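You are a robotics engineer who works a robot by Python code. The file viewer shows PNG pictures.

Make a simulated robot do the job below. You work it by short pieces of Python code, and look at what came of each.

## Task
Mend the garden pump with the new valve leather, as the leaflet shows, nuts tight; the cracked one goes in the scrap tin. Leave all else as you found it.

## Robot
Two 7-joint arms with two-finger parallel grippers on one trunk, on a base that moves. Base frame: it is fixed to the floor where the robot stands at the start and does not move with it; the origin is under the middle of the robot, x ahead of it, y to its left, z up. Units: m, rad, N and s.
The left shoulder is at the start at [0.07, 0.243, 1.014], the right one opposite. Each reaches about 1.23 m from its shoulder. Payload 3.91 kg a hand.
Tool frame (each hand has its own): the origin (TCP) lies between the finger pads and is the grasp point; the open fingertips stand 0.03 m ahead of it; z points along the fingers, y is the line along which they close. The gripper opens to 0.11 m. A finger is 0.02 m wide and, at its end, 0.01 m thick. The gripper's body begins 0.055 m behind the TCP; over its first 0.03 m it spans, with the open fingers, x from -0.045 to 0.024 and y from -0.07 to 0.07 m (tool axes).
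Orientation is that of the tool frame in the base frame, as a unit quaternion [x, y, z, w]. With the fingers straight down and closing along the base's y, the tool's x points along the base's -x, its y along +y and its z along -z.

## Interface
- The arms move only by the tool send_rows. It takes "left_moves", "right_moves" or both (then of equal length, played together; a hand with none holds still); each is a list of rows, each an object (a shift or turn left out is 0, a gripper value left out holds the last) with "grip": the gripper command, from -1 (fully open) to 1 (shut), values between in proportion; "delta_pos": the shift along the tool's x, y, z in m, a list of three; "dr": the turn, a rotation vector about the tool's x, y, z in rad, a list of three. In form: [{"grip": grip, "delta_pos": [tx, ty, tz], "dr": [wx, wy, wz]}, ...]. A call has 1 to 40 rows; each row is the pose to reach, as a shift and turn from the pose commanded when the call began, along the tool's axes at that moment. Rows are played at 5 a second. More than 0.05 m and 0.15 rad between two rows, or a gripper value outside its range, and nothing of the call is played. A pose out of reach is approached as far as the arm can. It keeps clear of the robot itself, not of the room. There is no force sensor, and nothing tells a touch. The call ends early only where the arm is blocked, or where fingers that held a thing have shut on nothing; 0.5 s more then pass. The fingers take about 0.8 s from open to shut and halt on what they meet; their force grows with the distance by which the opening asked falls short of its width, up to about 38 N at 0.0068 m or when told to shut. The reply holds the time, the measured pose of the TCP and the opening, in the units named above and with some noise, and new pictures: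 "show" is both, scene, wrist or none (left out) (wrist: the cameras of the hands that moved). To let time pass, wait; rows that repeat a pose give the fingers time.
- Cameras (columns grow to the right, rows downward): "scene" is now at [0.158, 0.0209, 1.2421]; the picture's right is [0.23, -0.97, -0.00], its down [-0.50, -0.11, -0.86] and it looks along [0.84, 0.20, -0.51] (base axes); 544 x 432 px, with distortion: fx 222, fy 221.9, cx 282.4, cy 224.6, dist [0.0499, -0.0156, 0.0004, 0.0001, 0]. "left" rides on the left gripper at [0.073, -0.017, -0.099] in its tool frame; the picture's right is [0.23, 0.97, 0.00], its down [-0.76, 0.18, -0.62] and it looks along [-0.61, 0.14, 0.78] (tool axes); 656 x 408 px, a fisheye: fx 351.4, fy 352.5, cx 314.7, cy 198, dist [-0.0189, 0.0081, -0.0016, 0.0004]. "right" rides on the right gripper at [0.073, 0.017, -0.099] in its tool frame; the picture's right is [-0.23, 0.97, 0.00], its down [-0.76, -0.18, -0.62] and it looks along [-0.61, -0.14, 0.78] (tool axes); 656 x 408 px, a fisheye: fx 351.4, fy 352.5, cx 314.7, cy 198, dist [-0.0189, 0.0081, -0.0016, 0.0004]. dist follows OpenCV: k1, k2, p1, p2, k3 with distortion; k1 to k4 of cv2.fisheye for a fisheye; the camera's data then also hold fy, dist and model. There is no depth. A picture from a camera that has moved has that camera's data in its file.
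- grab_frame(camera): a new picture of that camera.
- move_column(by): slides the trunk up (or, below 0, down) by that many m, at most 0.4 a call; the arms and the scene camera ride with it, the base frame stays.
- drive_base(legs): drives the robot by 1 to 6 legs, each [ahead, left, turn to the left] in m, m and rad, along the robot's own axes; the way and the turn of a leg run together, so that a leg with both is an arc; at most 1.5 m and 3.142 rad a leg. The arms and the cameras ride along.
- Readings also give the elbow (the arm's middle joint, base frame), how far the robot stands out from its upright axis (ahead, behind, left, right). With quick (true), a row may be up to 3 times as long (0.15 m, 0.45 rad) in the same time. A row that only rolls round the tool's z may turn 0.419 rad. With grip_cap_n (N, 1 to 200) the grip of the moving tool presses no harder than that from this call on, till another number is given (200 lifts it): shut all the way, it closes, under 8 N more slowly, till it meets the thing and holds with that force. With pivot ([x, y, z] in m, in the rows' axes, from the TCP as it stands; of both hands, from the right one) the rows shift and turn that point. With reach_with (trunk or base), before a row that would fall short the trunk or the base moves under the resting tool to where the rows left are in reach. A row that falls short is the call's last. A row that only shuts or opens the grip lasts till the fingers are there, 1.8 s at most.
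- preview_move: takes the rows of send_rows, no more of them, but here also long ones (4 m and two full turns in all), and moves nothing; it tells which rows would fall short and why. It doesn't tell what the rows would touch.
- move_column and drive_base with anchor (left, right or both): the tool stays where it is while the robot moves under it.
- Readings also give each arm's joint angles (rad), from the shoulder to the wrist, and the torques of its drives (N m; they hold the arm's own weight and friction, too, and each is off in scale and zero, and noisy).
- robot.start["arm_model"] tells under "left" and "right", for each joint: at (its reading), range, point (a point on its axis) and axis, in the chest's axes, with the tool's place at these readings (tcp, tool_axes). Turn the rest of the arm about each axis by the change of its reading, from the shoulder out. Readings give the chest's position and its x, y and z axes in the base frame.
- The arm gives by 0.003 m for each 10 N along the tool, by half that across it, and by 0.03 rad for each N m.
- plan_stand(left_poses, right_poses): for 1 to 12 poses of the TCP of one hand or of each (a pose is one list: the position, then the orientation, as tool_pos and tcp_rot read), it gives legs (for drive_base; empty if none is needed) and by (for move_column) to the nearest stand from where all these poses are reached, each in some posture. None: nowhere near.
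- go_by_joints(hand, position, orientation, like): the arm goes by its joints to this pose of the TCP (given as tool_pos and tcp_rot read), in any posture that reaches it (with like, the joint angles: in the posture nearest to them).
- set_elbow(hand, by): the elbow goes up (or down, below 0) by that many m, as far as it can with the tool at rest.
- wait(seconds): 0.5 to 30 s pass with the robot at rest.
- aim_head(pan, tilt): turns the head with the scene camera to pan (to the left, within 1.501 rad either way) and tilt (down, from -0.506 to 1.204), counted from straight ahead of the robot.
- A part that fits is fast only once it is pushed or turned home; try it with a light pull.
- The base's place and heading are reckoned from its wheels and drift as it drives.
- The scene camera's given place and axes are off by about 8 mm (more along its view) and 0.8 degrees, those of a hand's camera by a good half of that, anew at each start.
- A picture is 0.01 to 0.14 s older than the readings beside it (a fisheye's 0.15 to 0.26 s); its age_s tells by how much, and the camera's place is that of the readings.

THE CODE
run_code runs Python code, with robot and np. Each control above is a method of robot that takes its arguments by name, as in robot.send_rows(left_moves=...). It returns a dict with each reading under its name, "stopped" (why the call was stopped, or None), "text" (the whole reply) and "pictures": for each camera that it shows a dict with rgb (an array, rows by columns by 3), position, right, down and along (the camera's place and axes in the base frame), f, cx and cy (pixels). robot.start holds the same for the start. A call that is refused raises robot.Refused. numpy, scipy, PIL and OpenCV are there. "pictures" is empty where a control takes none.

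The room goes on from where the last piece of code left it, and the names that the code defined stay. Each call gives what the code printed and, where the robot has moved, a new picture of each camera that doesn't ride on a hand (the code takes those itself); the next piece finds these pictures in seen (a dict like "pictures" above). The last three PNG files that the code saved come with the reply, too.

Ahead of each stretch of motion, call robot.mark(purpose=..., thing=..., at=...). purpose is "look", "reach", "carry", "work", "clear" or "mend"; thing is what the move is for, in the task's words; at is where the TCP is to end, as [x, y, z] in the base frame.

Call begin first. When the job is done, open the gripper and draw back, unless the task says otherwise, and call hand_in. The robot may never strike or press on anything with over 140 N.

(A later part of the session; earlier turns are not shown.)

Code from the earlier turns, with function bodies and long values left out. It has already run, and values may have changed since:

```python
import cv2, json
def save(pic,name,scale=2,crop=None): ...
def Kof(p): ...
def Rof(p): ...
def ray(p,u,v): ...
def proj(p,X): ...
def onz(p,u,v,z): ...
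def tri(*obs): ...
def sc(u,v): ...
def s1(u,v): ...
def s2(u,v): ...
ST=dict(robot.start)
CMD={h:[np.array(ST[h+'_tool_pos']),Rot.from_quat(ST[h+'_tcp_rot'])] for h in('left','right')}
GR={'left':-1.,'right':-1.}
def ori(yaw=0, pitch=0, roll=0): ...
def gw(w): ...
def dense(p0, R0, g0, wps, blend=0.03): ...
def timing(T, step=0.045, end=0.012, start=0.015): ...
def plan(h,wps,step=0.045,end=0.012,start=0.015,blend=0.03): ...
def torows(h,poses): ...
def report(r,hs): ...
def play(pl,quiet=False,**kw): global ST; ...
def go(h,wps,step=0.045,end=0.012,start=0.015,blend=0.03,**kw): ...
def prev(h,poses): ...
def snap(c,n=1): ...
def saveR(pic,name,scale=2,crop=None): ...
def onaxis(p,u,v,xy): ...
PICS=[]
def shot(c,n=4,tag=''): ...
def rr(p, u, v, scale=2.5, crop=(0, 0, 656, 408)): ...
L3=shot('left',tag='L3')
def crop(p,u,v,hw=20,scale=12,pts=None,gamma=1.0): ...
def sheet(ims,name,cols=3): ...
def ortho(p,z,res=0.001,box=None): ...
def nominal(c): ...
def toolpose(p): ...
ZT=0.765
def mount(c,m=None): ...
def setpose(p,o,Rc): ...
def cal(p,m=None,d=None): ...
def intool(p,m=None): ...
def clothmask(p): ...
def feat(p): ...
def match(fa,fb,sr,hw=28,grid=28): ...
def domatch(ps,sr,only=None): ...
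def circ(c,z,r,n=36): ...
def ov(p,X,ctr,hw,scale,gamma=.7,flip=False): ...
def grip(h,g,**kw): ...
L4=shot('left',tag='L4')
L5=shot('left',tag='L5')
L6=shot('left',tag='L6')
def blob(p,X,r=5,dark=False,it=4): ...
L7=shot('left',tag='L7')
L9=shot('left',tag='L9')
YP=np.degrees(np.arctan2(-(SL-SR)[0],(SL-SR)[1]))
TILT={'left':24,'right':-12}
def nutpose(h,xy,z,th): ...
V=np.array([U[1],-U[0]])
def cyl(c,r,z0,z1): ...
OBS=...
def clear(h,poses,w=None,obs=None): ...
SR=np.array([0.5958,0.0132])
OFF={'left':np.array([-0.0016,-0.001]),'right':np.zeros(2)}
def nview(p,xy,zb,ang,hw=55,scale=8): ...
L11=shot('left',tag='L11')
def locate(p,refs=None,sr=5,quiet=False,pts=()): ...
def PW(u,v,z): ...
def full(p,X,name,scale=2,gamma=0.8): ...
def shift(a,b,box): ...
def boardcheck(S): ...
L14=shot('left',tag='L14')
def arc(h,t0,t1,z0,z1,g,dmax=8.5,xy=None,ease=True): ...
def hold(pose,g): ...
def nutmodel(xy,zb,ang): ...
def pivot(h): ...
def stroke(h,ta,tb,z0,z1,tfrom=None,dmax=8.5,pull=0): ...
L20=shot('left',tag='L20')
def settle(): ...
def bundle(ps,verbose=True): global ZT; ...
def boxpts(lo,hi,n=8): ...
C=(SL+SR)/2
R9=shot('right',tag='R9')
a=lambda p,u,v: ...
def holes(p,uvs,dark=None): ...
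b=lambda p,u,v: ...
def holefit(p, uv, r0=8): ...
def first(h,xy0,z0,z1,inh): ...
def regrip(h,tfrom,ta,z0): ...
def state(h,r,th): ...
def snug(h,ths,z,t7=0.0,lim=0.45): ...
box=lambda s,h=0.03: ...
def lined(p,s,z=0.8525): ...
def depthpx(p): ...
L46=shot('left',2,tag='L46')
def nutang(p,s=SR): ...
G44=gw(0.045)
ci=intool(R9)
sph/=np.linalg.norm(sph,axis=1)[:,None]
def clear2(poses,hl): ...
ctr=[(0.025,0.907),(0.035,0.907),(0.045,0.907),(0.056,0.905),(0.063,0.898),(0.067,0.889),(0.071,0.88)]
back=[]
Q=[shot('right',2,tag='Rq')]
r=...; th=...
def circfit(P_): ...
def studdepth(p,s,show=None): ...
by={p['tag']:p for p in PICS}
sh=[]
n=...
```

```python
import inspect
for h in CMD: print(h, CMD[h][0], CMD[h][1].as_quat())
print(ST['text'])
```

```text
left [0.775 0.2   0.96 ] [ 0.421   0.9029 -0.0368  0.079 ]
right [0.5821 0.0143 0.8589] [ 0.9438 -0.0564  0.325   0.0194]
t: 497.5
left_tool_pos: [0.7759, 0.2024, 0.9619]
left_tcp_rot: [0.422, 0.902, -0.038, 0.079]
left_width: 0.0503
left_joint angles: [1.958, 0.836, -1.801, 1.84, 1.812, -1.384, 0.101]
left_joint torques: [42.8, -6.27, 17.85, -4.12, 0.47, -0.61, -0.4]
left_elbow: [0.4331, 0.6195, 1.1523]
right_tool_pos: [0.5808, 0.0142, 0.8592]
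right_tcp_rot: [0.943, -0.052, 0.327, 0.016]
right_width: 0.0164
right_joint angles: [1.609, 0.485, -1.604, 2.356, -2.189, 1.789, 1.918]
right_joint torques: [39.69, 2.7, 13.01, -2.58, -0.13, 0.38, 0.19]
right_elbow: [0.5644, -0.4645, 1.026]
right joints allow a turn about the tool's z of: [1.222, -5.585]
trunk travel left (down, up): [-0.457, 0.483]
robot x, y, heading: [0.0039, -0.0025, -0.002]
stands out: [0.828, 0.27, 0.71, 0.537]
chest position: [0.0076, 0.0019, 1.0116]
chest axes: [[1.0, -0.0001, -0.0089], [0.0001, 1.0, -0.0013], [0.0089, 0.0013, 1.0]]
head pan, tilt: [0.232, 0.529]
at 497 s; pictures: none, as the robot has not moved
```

```python
a=shot('right',4,'R_prerelease'); full(a,None,'a.png',2)
s=shot('scene',4,'S_prerelease'); full(s,None,'s.png',2)
l=shot('left',4,'L_prerelease'); full(l,None,'l.png',2)
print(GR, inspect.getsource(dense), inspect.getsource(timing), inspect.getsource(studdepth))
```

```text
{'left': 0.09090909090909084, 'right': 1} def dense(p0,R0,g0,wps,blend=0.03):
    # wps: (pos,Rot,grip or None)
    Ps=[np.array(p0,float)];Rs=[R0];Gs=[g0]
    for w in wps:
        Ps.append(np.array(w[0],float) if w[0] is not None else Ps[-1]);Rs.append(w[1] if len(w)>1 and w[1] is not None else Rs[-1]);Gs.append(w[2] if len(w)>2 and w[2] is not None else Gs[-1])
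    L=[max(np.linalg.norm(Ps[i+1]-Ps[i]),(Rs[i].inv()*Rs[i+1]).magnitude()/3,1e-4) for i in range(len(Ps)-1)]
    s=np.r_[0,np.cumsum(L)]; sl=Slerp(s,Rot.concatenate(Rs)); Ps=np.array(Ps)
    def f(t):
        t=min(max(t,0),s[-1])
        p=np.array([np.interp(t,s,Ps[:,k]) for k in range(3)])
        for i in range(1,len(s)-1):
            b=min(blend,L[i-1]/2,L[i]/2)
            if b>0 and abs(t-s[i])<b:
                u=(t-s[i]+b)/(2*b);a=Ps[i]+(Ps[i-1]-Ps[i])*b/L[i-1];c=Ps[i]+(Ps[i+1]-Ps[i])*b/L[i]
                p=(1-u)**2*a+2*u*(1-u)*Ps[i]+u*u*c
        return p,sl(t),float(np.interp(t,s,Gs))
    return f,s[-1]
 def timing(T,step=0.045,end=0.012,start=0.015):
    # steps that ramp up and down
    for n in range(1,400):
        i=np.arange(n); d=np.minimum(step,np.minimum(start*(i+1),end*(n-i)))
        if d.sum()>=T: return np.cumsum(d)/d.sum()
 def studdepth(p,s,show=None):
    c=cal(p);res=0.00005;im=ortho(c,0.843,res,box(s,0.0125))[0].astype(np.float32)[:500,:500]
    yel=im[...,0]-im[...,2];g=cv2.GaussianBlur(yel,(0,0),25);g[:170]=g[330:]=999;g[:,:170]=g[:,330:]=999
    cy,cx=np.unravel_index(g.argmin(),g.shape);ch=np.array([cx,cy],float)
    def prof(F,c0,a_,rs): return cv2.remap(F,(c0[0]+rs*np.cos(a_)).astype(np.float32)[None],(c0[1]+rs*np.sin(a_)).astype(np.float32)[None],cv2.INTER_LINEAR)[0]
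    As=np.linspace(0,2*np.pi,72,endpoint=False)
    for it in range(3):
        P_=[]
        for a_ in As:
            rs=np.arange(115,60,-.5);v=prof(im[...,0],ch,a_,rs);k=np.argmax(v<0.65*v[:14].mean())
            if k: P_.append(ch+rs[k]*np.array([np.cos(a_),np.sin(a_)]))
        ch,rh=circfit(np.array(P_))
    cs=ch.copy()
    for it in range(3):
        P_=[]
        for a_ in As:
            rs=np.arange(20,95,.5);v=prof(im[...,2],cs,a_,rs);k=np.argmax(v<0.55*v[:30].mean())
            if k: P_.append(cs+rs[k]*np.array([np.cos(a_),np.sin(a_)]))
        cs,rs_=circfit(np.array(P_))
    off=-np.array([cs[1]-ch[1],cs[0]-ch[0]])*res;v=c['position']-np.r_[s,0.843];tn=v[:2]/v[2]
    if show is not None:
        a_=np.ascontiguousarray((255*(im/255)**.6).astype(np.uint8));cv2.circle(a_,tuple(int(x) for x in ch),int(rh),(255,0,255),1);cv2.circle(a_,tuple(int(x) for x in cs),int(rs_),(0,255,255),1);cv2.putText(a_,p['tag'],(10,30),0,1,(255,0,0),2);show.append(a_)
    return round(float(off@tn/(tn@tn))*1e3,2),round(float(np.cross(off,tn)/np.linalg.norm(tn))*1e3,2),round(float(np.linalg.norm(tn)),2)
at 497 s; pictures: a.png, s.png, l.png
```

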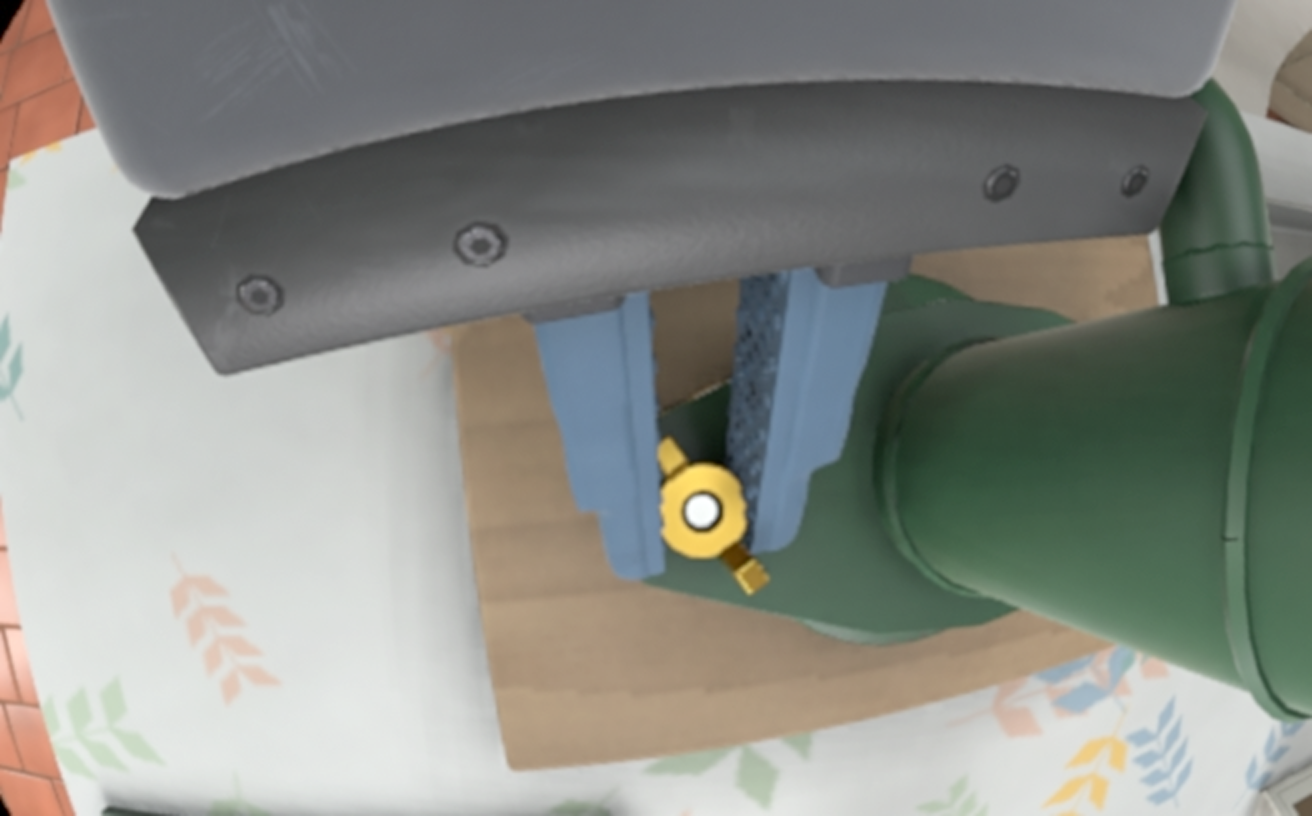

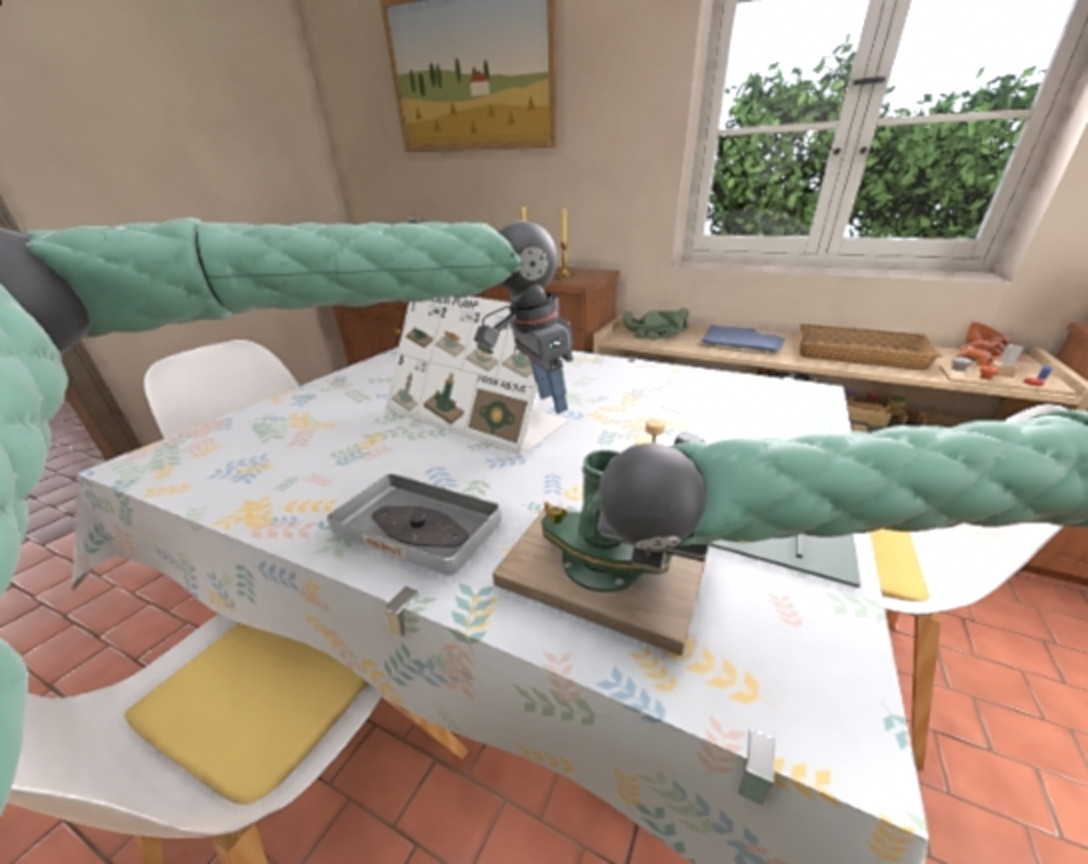

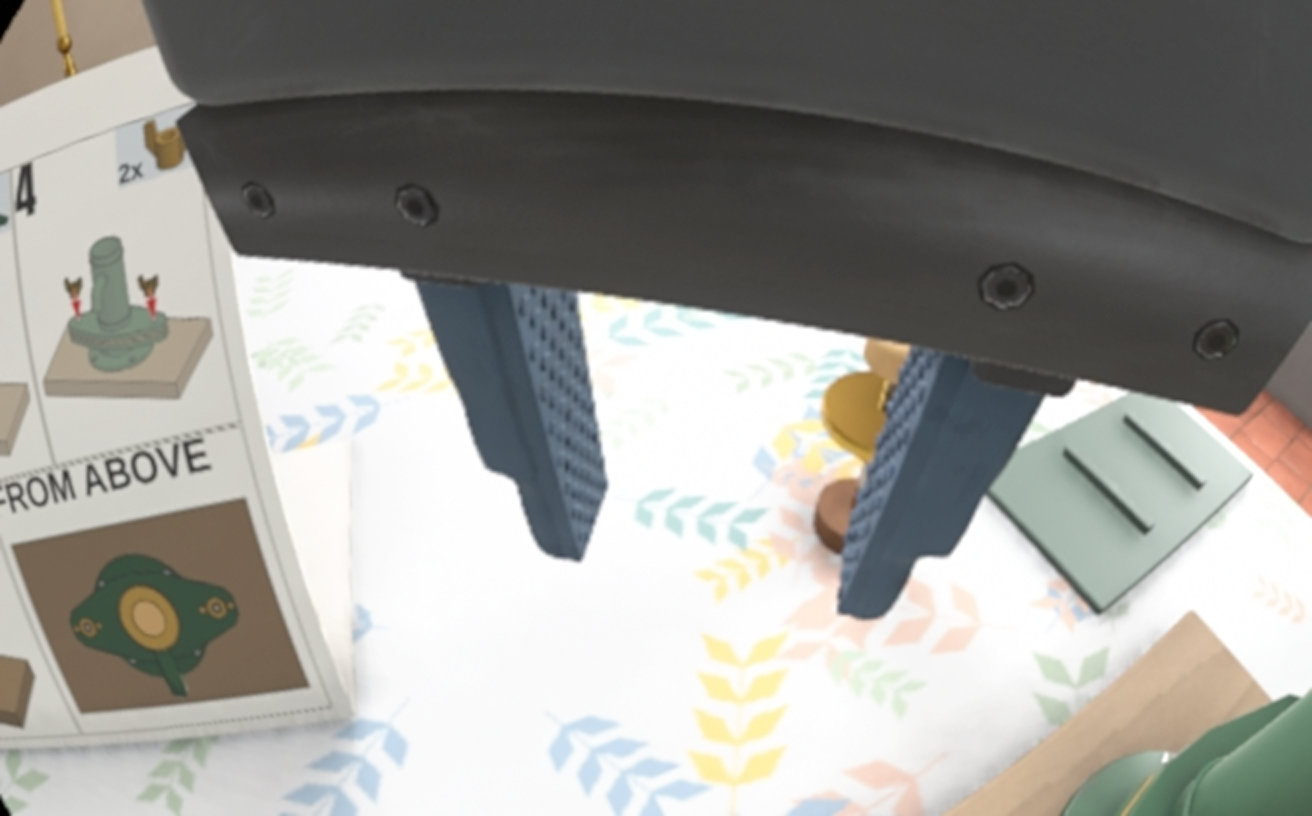

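```python
p0,R0=CMD['right']
clear2([(p0,R0,gw(0.034))],0.056)
print('gripped depth',studdepth(a,SR))
robot.mark(purpose='clear',thing='right wing nut',at=[float(x) for x in p0])
play({'right':hold(CMD['right'],gw(0.034))})
b=shot('right',6,'R_released2'); locate(b); print(studdepth(b,SR))
full(b,None,'a.png',2)
print([ (p['tag']) for p in PICS][-60:])
```

```text
{'barrel': (0.0072, 'f', 0), 'spout': (0.0087, 'body', 0)}
gripped depth (1.41, 0.02, 0.2)
right pos [0.5798 0.0155 0.8592] err mm [-2.3  1.2  0.3] rot err deg [-0.14 -0.46  0.14] w 0.0346 
   q [1.611, 0.483, -1.604, 2.354, -2.187, 1.798, 1.923] tau [39.57, 2.88, 12.71, -1.32, -0.05, 0.26, -0.11]
R_released2 n 54 med px 0.19 tool [0.5803 0.0142 0.8584] vs cmd mm [-1.8 -0.1 -0.6] deg [-0.13 -0.43  0.37] | meas-cmd [-2.3  1.2  0.3] cam-cmd [-1.3  0.3 -2. ]
(1.29, 0.0, 0.21)
['Rt585', 'Rt495', 'Rt405', 'Rt315', 'Rt225', 'Rt135', 'sn', 'sn', 'sn', 'sn', 'sn', 'R26', 'R27', '', 'Rq', 'Rq', 'Rq', 'Rq', 'Rq', 'R28', 'R29', 'L38', 'L39', 'L40', 'L41', 'L42', 'L43', 'L44', 'Lt855', 'Lt765', 'Lt675', 'Lt585', 'Lt495', 'Lt405', 'Lt315', 'Lt225', 'Lt135', 'Lt45', 'Lq', 'Lq', 'Lq', 'Lq', 'L46', 'L47', 'R30', 'Rq', 'Rq', 'Rq', 'Rq', 'Rq', 'Rq', 'Rq', 'Rq', 'Rq', 'Rq', 'Rq', 'R_prerelease', 'S_prerelease', 'L_prerelease', 'R_released2']
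at 498 s; pictures: scene, a.png
```

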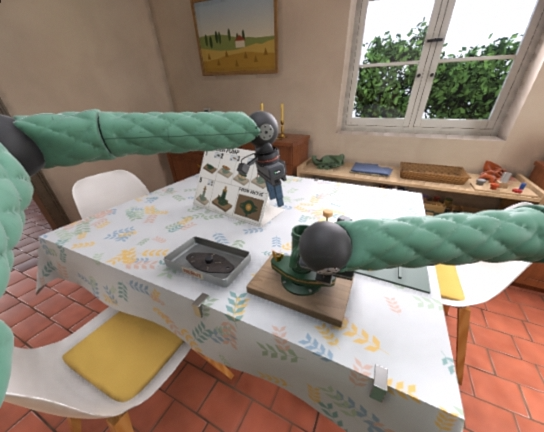

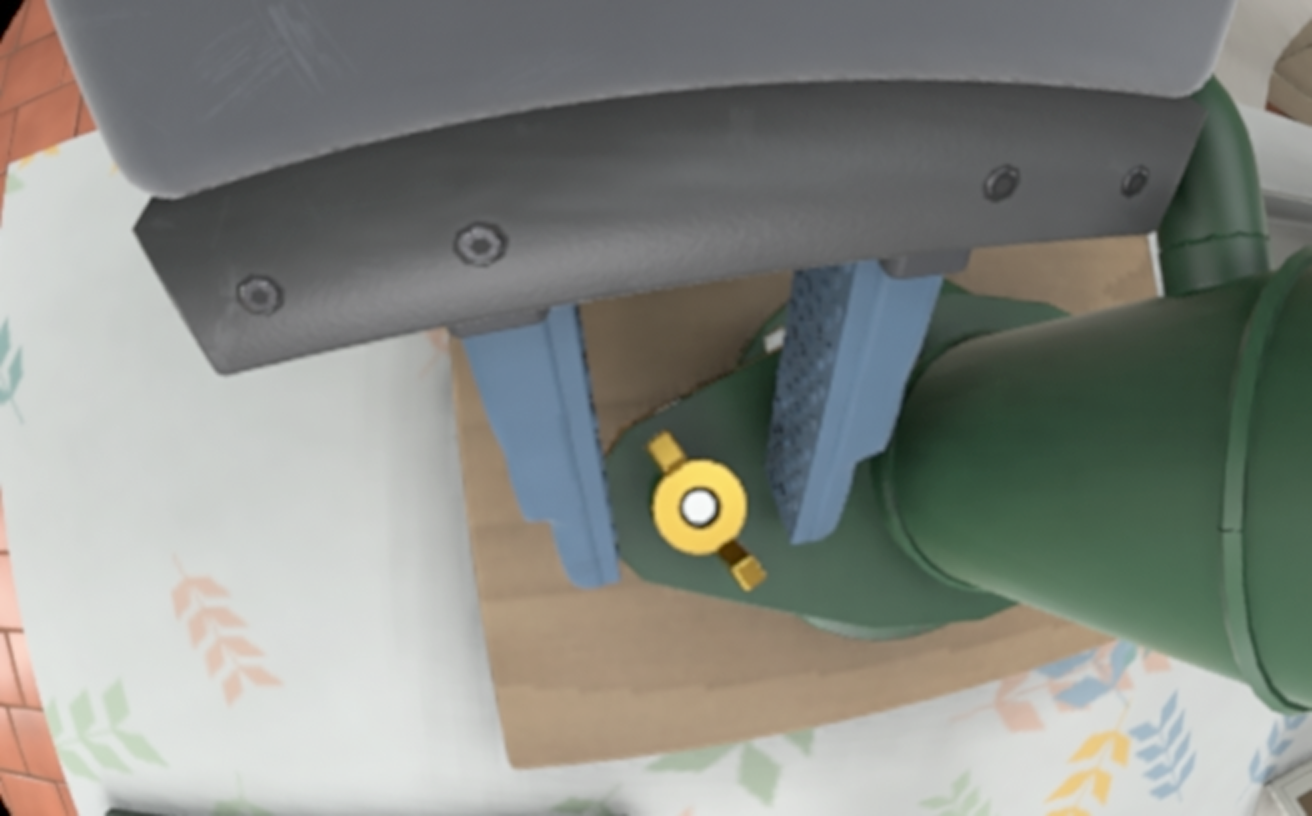

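```python
p0,R0=CMD['right']
print(R0.apply([0,0,1]), R0.apply([1,0,0]))
Rend=ori(YP-90-55,-20)
wps=[(p0+[-0.003,-0.003,0.04],None,None),(p0+[-0.012,-0.07,0.075],None,None),([0.55,-0.2,0.96],Rend,gw(0.06))]
PR=plan('right',wps,blend=0.015)
f,T=dense(p0,R0,GR['right'],wps,0.015)
clear2([f(t) for t in np.linspace(0,T,60)],0.056)
for q in PR: print(np.round(q[0],4),round(q[2],2))
prev('right',PR)
for nm,P in (('L4',L4),('L5',L5),('L6',L6),('L7',L7),('L9',L9)):
    print(nm,P['tag'],P.get('cmd',[None])[0],P.get('w'))
full(L4,None,'l4.png',2);full(L6,None,'l6.png',2);full(L9,None,'l9.png',2)
```

```text
[ 0.6113 -0.0733 -0.788 ] [ 0.7824 -0.0939  0.6157]
{'barrel': (0.0072, 'f', 0), 'spout': (0.0087, 'body', 0)}
[0.5811 0.0132 0.8731] 0.38
[0.5787 0.007  0.8986] 0.38
[ 0.5738 -0.0284  0.9197] 0.38
[ 0.569  -0.0638  0.9353] 0.36
[ 0.5649 -0.0934  0.9407] 0.26
[ 0.5607 -0.123   0.9461] 0.16
[ 0.5566 -0.1526  0.9514] 0.06
[ 0.5533 -0.1763  0.9557] -0.01
[ 0.5511 -0.1921  0.9586] -0.07
[ 0.55 -0.2   0.96] -0.09
every row is in reach
L4 L4 [0.61   0.0843 1.    ] 0.0549
L5 L5 [0.61   0.0843 1.015 ] 0.0332
L6 L6 [0.61   0.0843 1.125 ] 0.0332
L7 L7 [0.845 0.035 0.885] 0.0332
L9 L9 [0.845 0.035 0.887] 0.0462
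at 498 s; pictures: scene, l4.png, l6.png, l9.png
```

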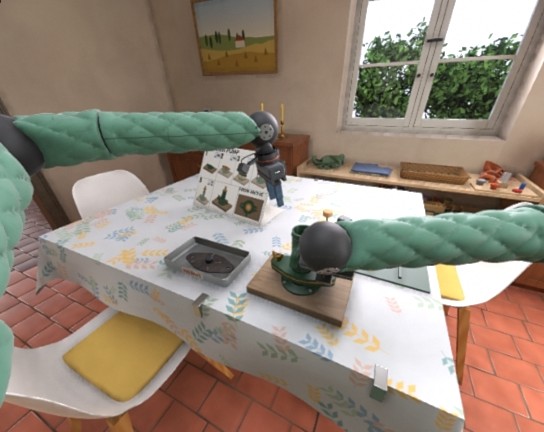

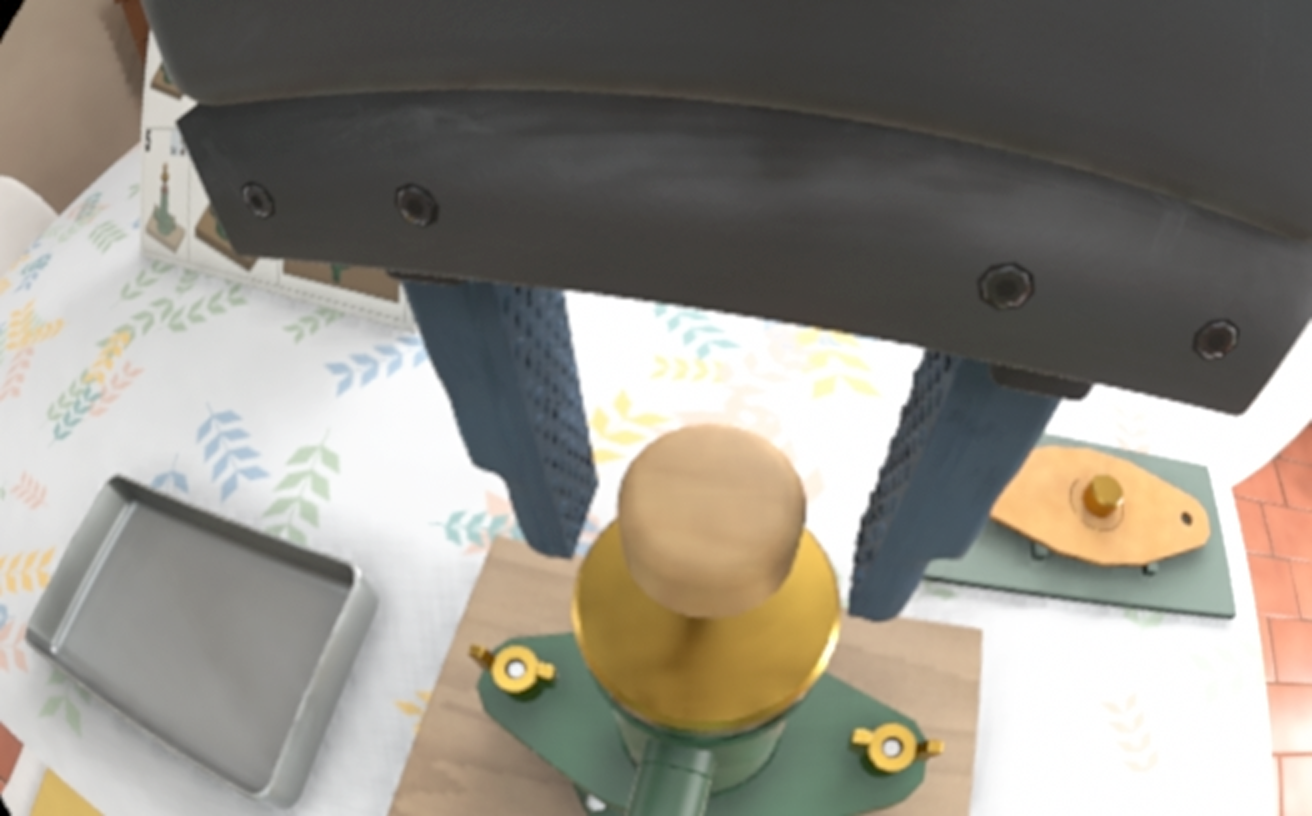

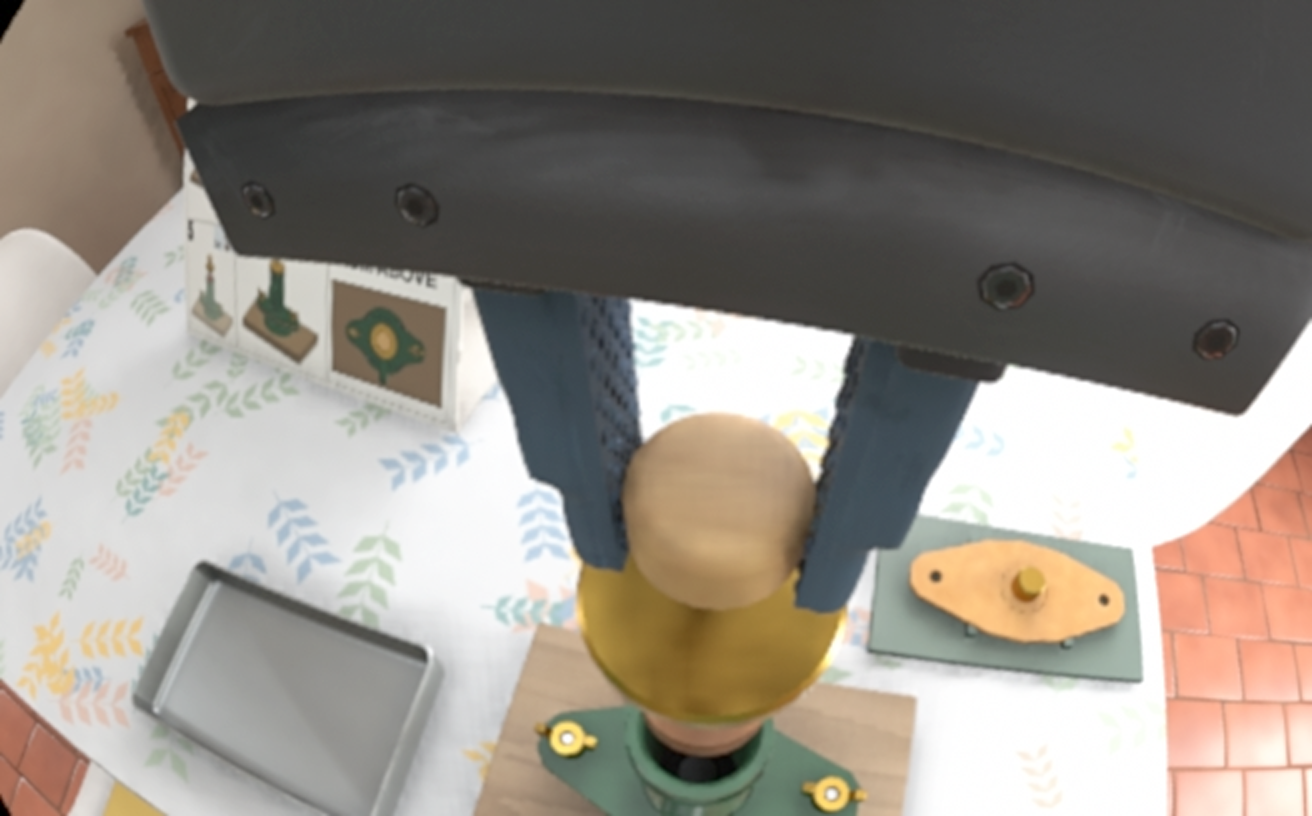

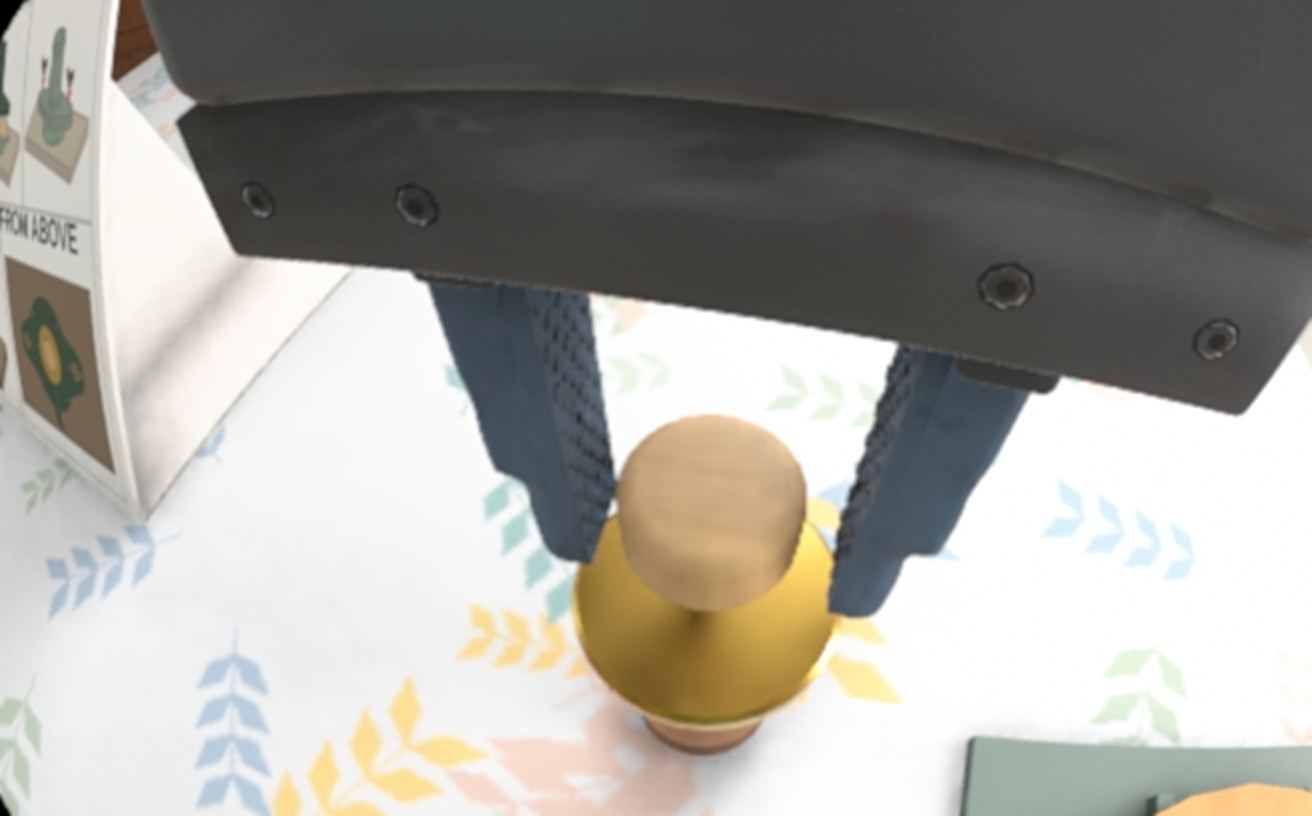

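```python
robot.mark(purpose='clear',thing='right wing nut',at=[0.55,-0.2,0.96])
play({'right':PR})
s=shot('scene',4,'S_nutsdone'); full(s,None,'s.png',2)
b=shot('right',4,'R_away'); full(b,None,'a.png',2)
l=shot('left',4,'L_wait'); locate(l)
t9,R9=cal(L9)['tool']; print('L9 true tool',t9, L9['cmd'][0])
full(l,np.vstack([circ([0.845,0.035],ZT,0.021),circ([0.845,0.035],0.88,0.0165)]),'l.png',2)
```

```text
right pos [ 0.5469 -0.2     0.958 ] err mm [-3.1 -0.  -2. ] rot err deg [-0.26  0.04 -0.16] w 0.0601 
   q [1.759, 1.082, -1.436, 2.442, -1.578, 1.494, 0.953] tau [31.4, -0.57, 13.89, -5.9, -0.31, -0.22, -0.01]
L_wait n 307 med px 0.06 tool [0.7752 0.2013 0.9604] vs cmd mm [0.2 1.3 0.4] deg [-0.05  0.05 -0.11] | meas-cmd [0.1 2.3 1.7] cam-cmd [ 1.   0.7 -0.1]
L9 true tool [0.8448 0.0342 0.8881] [0.845 0.035 0.887]
at 501 s; pictures: scene, s.png, a.png, l.png
```

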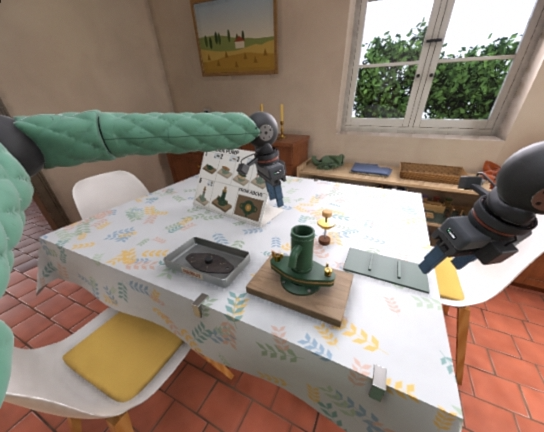

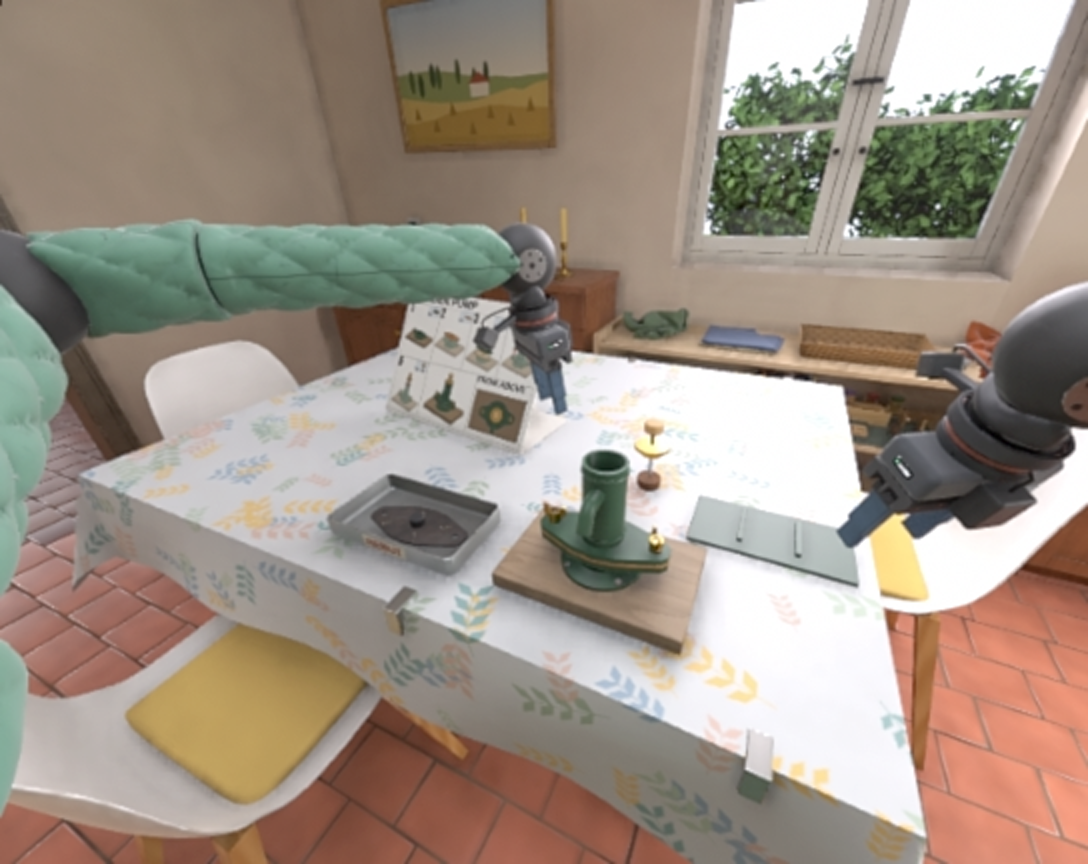

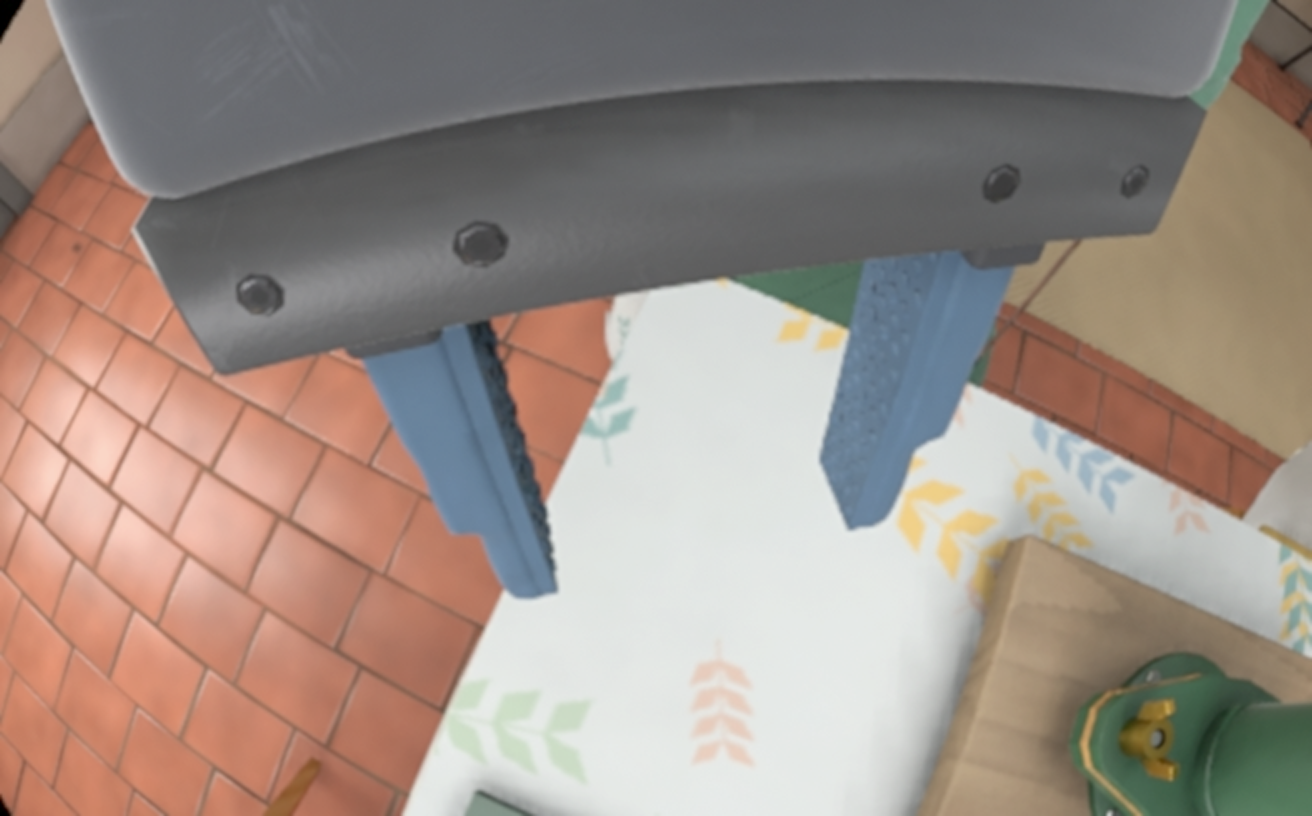

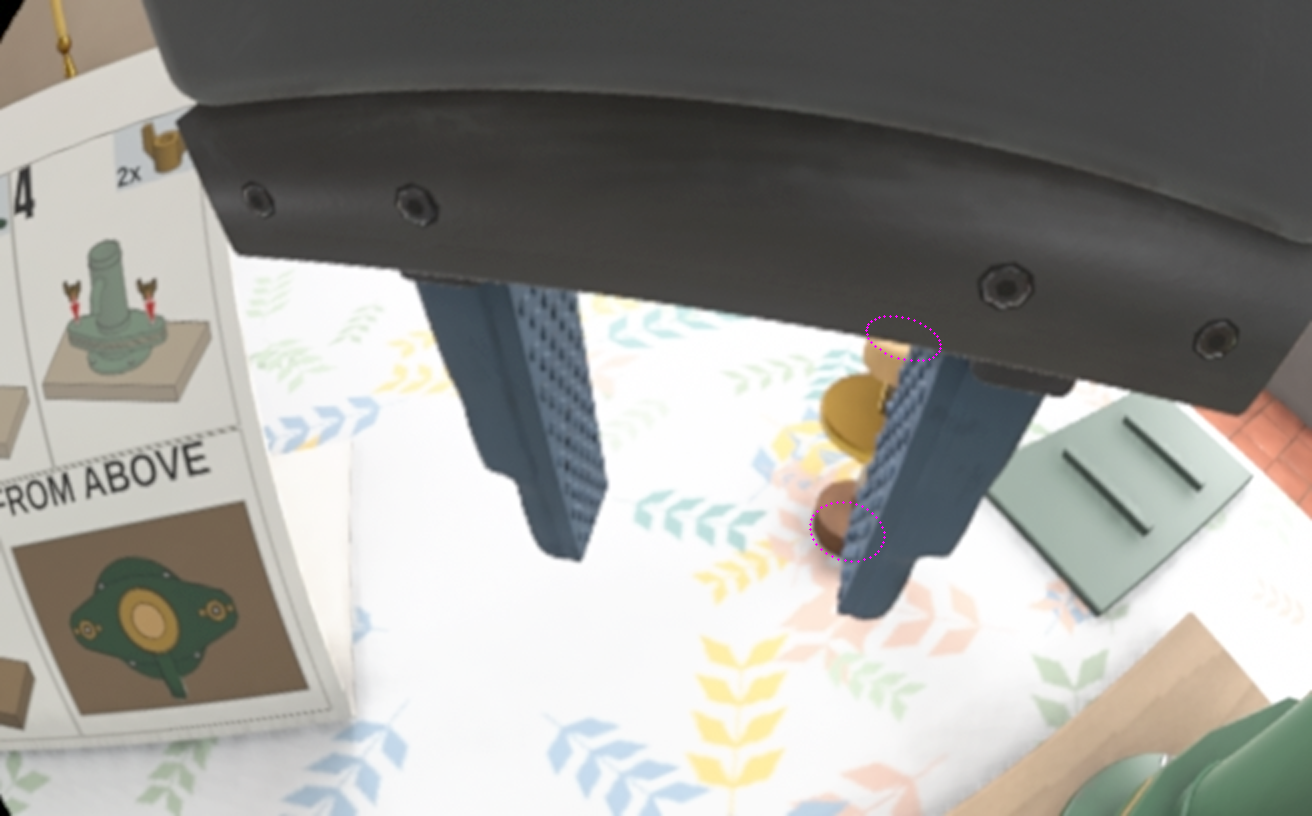

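```python
PG=np.array([0.845,0.0355,0.886])
wps=[(PG+[0,0,0.055],ori(-11),gw(0.055)),(PG,None,None)]
P=plan('left',wps,blend=0.025,end=0.008)
for q in P: print(np.round(q[0],4))
prev('left',P)
robot.mark(purpose='reach',thing='plunger',at=[float(x) for x in PG])
play({'left':P})
import time; time.sleep(0.3)
L50=shot('left',4,'L50'); locate(L50)
full(L50,np.vstack([circ([0.845,0.0355],ZT,0.021),circ([0.845,0.0355],0.88,0.0165)]),'l.png',2)
```

```text
[0.7793 0.1898 0.9588]
[0.788  0.1695 0.9565]
[0.8009 0.139  0.953 ]
[0.8139 0.1086 0.9494]
[0.8269 0.0781 0.9459]
[0.8384 0.0511 0.9427]
[0.8442 0.0374 0.9298]
[0.845  0.0355 0.9091]
[0.845  0.0355 0.8937]
[0.845  0.0355 0.886 ]
every row is in reach
left pos [0.8437 0.0378 0.8879] err mm [-1.3  2.3  1.9] rot err deg [0.24 0.09 0.22] w 0.0533 
   q [1.89, 0.447, -1.895, 1.55, 1.859, -1.398, 0.843] tau [52.16, -2.54, 17.44, -3.65, 0.61, -1.05, -0.37]
L50 n 138 med px 0.07 tool [0.8454 0.0357 0.8858] vs cmd mm [ 0.4  0.2 -0.2] deg [0.09 0.07 0.14] | meas-cmd [-1.3  2.3  1.9] cam-cmd [-0.3  0.2 -1.5]
at 504 s; pictures: scene, l.png
```

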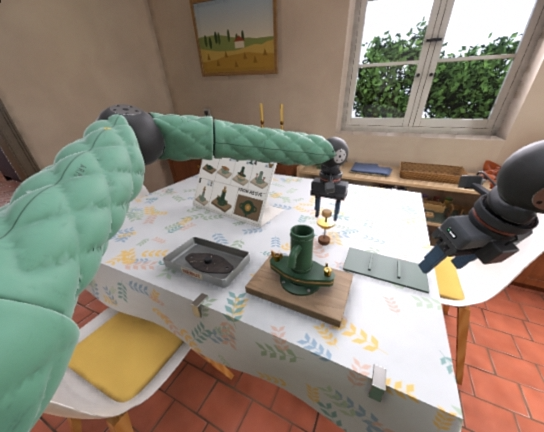

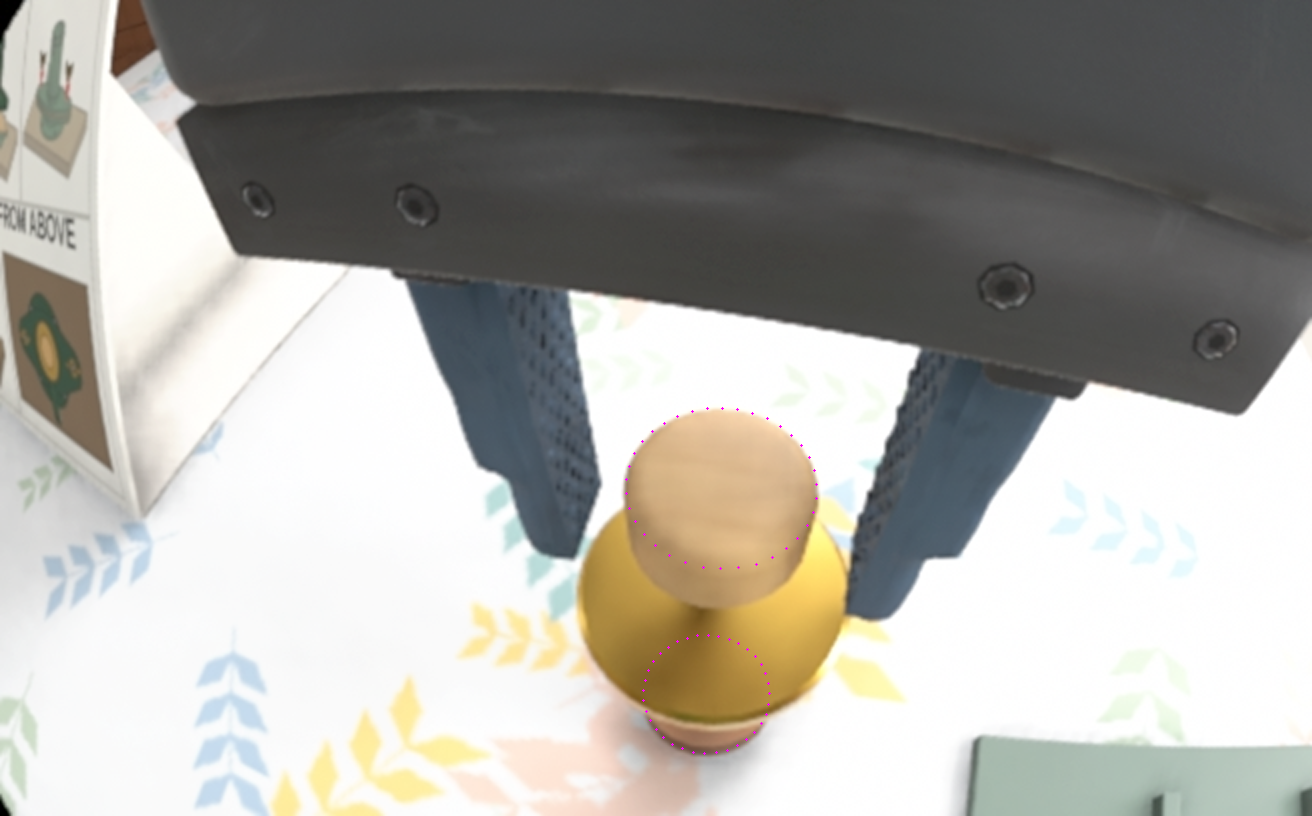

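```python
grip('left',1,grip_cap_n=30)
print(ST['left_width'])
assert 0.028<ST['left_width']<0.037
PB=np.array([0.6097,0.0841,1.087])
wps=[(PG+[0,0,0.05],None,None),([0.72,0.062,1.10],None,None),([PB[0],PB[1],1.112],None,None),(PB,None,None)]
P=plan('left',wps,step=0.04,blend=0.04,end=0.007,start=0.01)
for q in P: print(np.round(q[0],4))
robot.mark(purpose='carry',thing='plunger',at=[0.6097,0.0841,0.998])
play({'left':P})
time.sleep(0.3)
L51=shot('left',6,'L51'); t,Rt=locate(L51)
full(L51,np.vstack([circ(C[:2],0.941,0.0225),circ((t+Rt.apply([0,0,0.134]))[:2],t[2]-0.134,0.021)]),'l.png',2)
s=shot('scene',4,'S_above'); save(s,'s.png',6,(240,130,380,310))
```

```text
left pos [0.8435 0.0374 0.8881] err mm [-1.5  1.9  2.1] rot err deg [-0.1   0.12  0.22] w 0.0332 
   q [1.888, 0.449, -1.892, 1.55, 1.861, -1.398, 0.843] tau [51.94, -3.62, 15.82, -4.58, 0.22, -0.74, -0.55]
0.0332
[0.845  0.0355 0.8958]
[0.8449 0.0355 0.9153]
[0.8382 0.0369 0.9423]
[0.8163 0.0416 0.9737]
[0.7928 0.0466 1.0045]
[0.7692 0.0516 1.0354]
[0.7457 0.0565 1.0663]
[0.7191 0.0621 1.0915]
[0.6854 0.0689 1.1037]
[0.6521 0.0756 1.1074]
[0.6254 0.081  1.1103]
[0.611  0.0838 1.1061]
[0.6097 0.0841 1.0938]
[0.6097 0.0841 1.087 ]
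left pos [0.6116 0.0857 1.0885] err mm [1.9 1.6 1.5] rot err deg [-0.11  0.01  0.22] w 0.0332 
   q [2.194, 0.689, -1.747, 2.021, 2.091, -1.571, 1.1] tau [38.65, -6.22, 15.0, -8.62, 0.39, -0.53, -0.43]
L51 n 87 med px 0.04 tool [0.6111 0.086  1.09  ] vs cmd mm [1.4 1.9 3. ] deg [ 0.01 -0.04  0.14] | meas-cmd [1.9 1.6 1.5] cam-cmd [ 1.8  1.  -0.1]
at 508 s; pictures: scene, l.png, s.png
```

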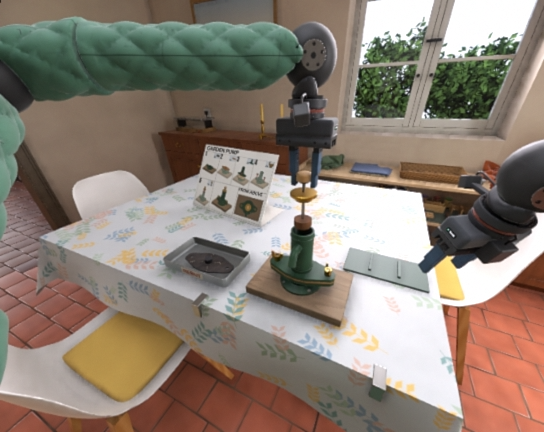

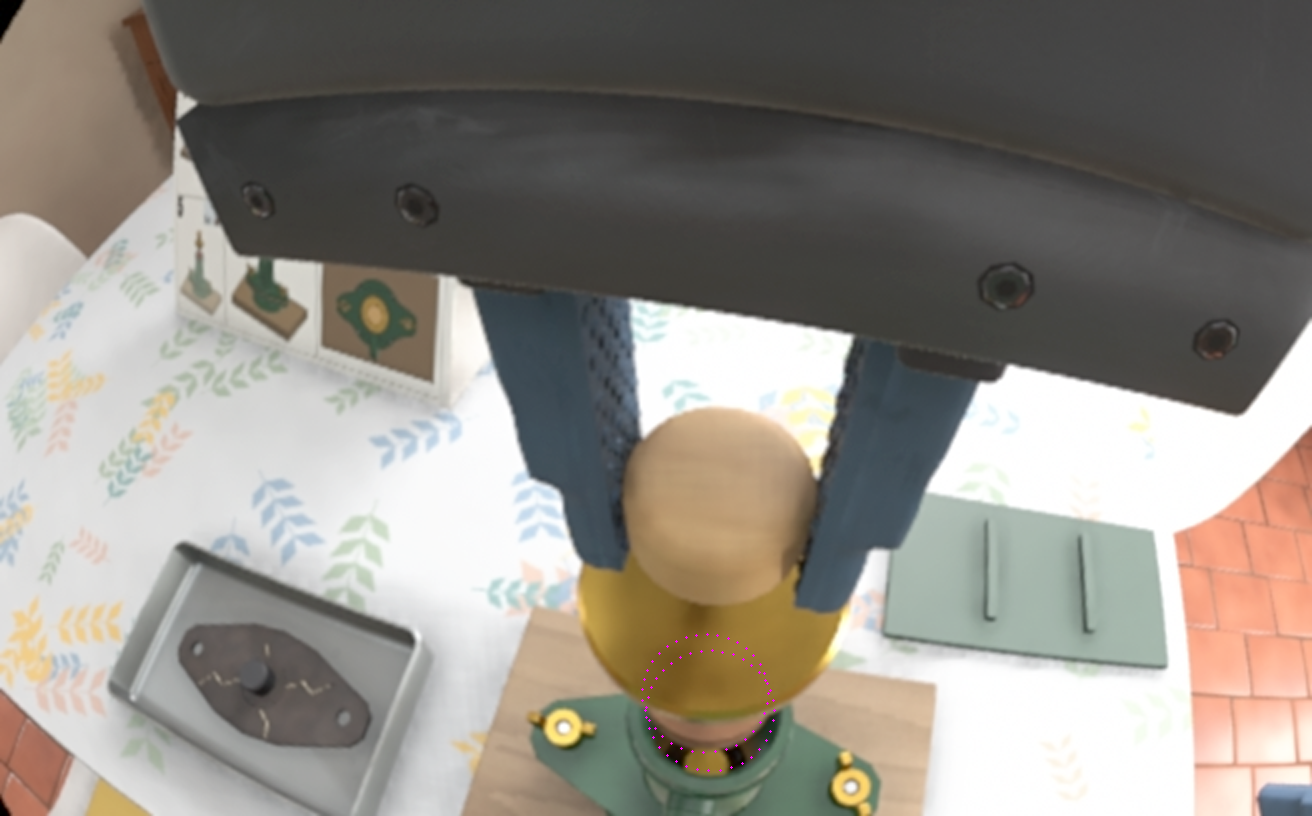

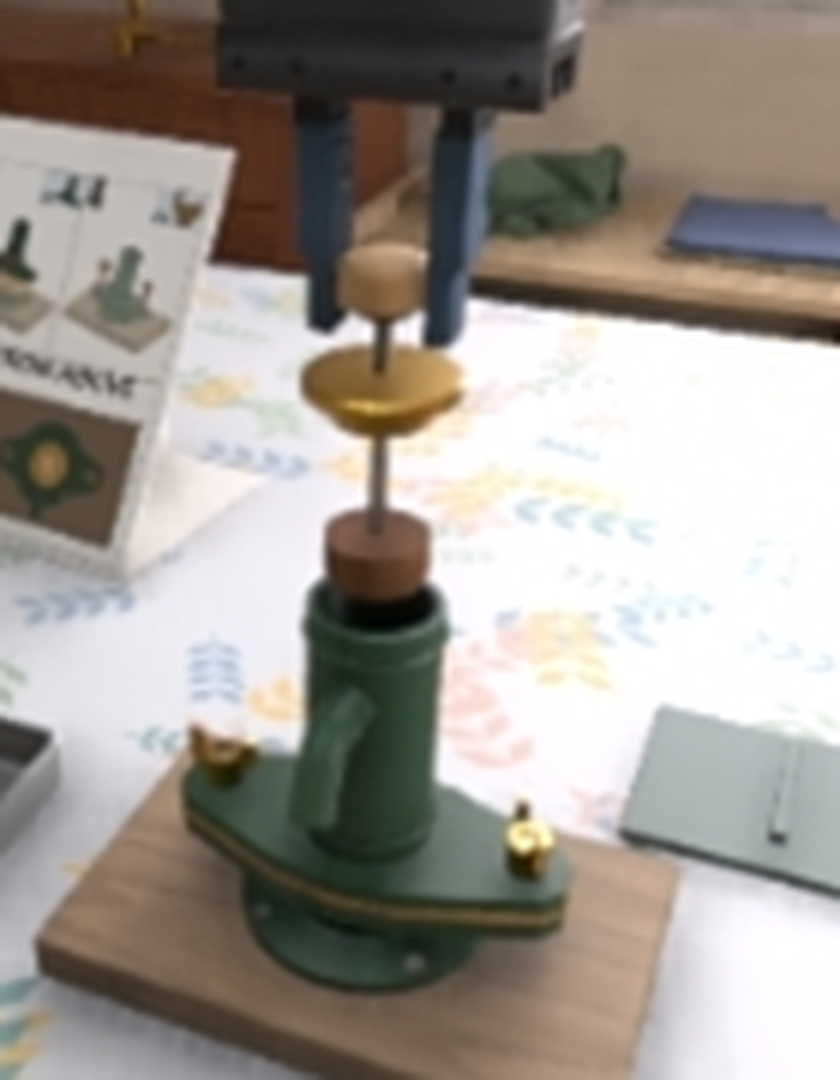

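```python
t50,R50=cal(L50)['tool']
pb=R50.inv().apply(np.array([0.845,0.0355,ZT])-t50); print('piston bottom in tool',pb)
ims=[]
for Pp in (L50,L51,L6):
    tt,RR=cal(Pp)['tool']; c_=tt+RR.apply(pb); print(Pp['tag'],tt,c_)
    X=circ(c_[:2],c_[2],0.021)
    if Pp is not L50: X=np.vstack([X,circ(C[:2],0.941,0.0225),circ(C[:2],0.941,0.029)])
    ims.append(ov(Pp,X,c_,50,6,.7,True)); ims.append(ov(Pp,None,c_,50,6,.7,True))
sheet(ims,'z.png',2)
print(cal(L4)['tool'][0],cal(L5)['tool'][0])
```

```text
piston bottom in tool [ 0.0002 -0.0004  0.1339]
L50 [0.8454 0.0357 0.8858] [0.845  0.0355 0.7519]
L51 [0.6111 0.086  1.09  ] [0.611  0.0857 0.9562]
L6 [0.6104 0.0821 1.1236] [0.6101 0.0821 0.9897]
[0.6107 0.0825 1.0011] [0.6101 0.0834 1.0149]
at 508 s; pictures: z.png
```

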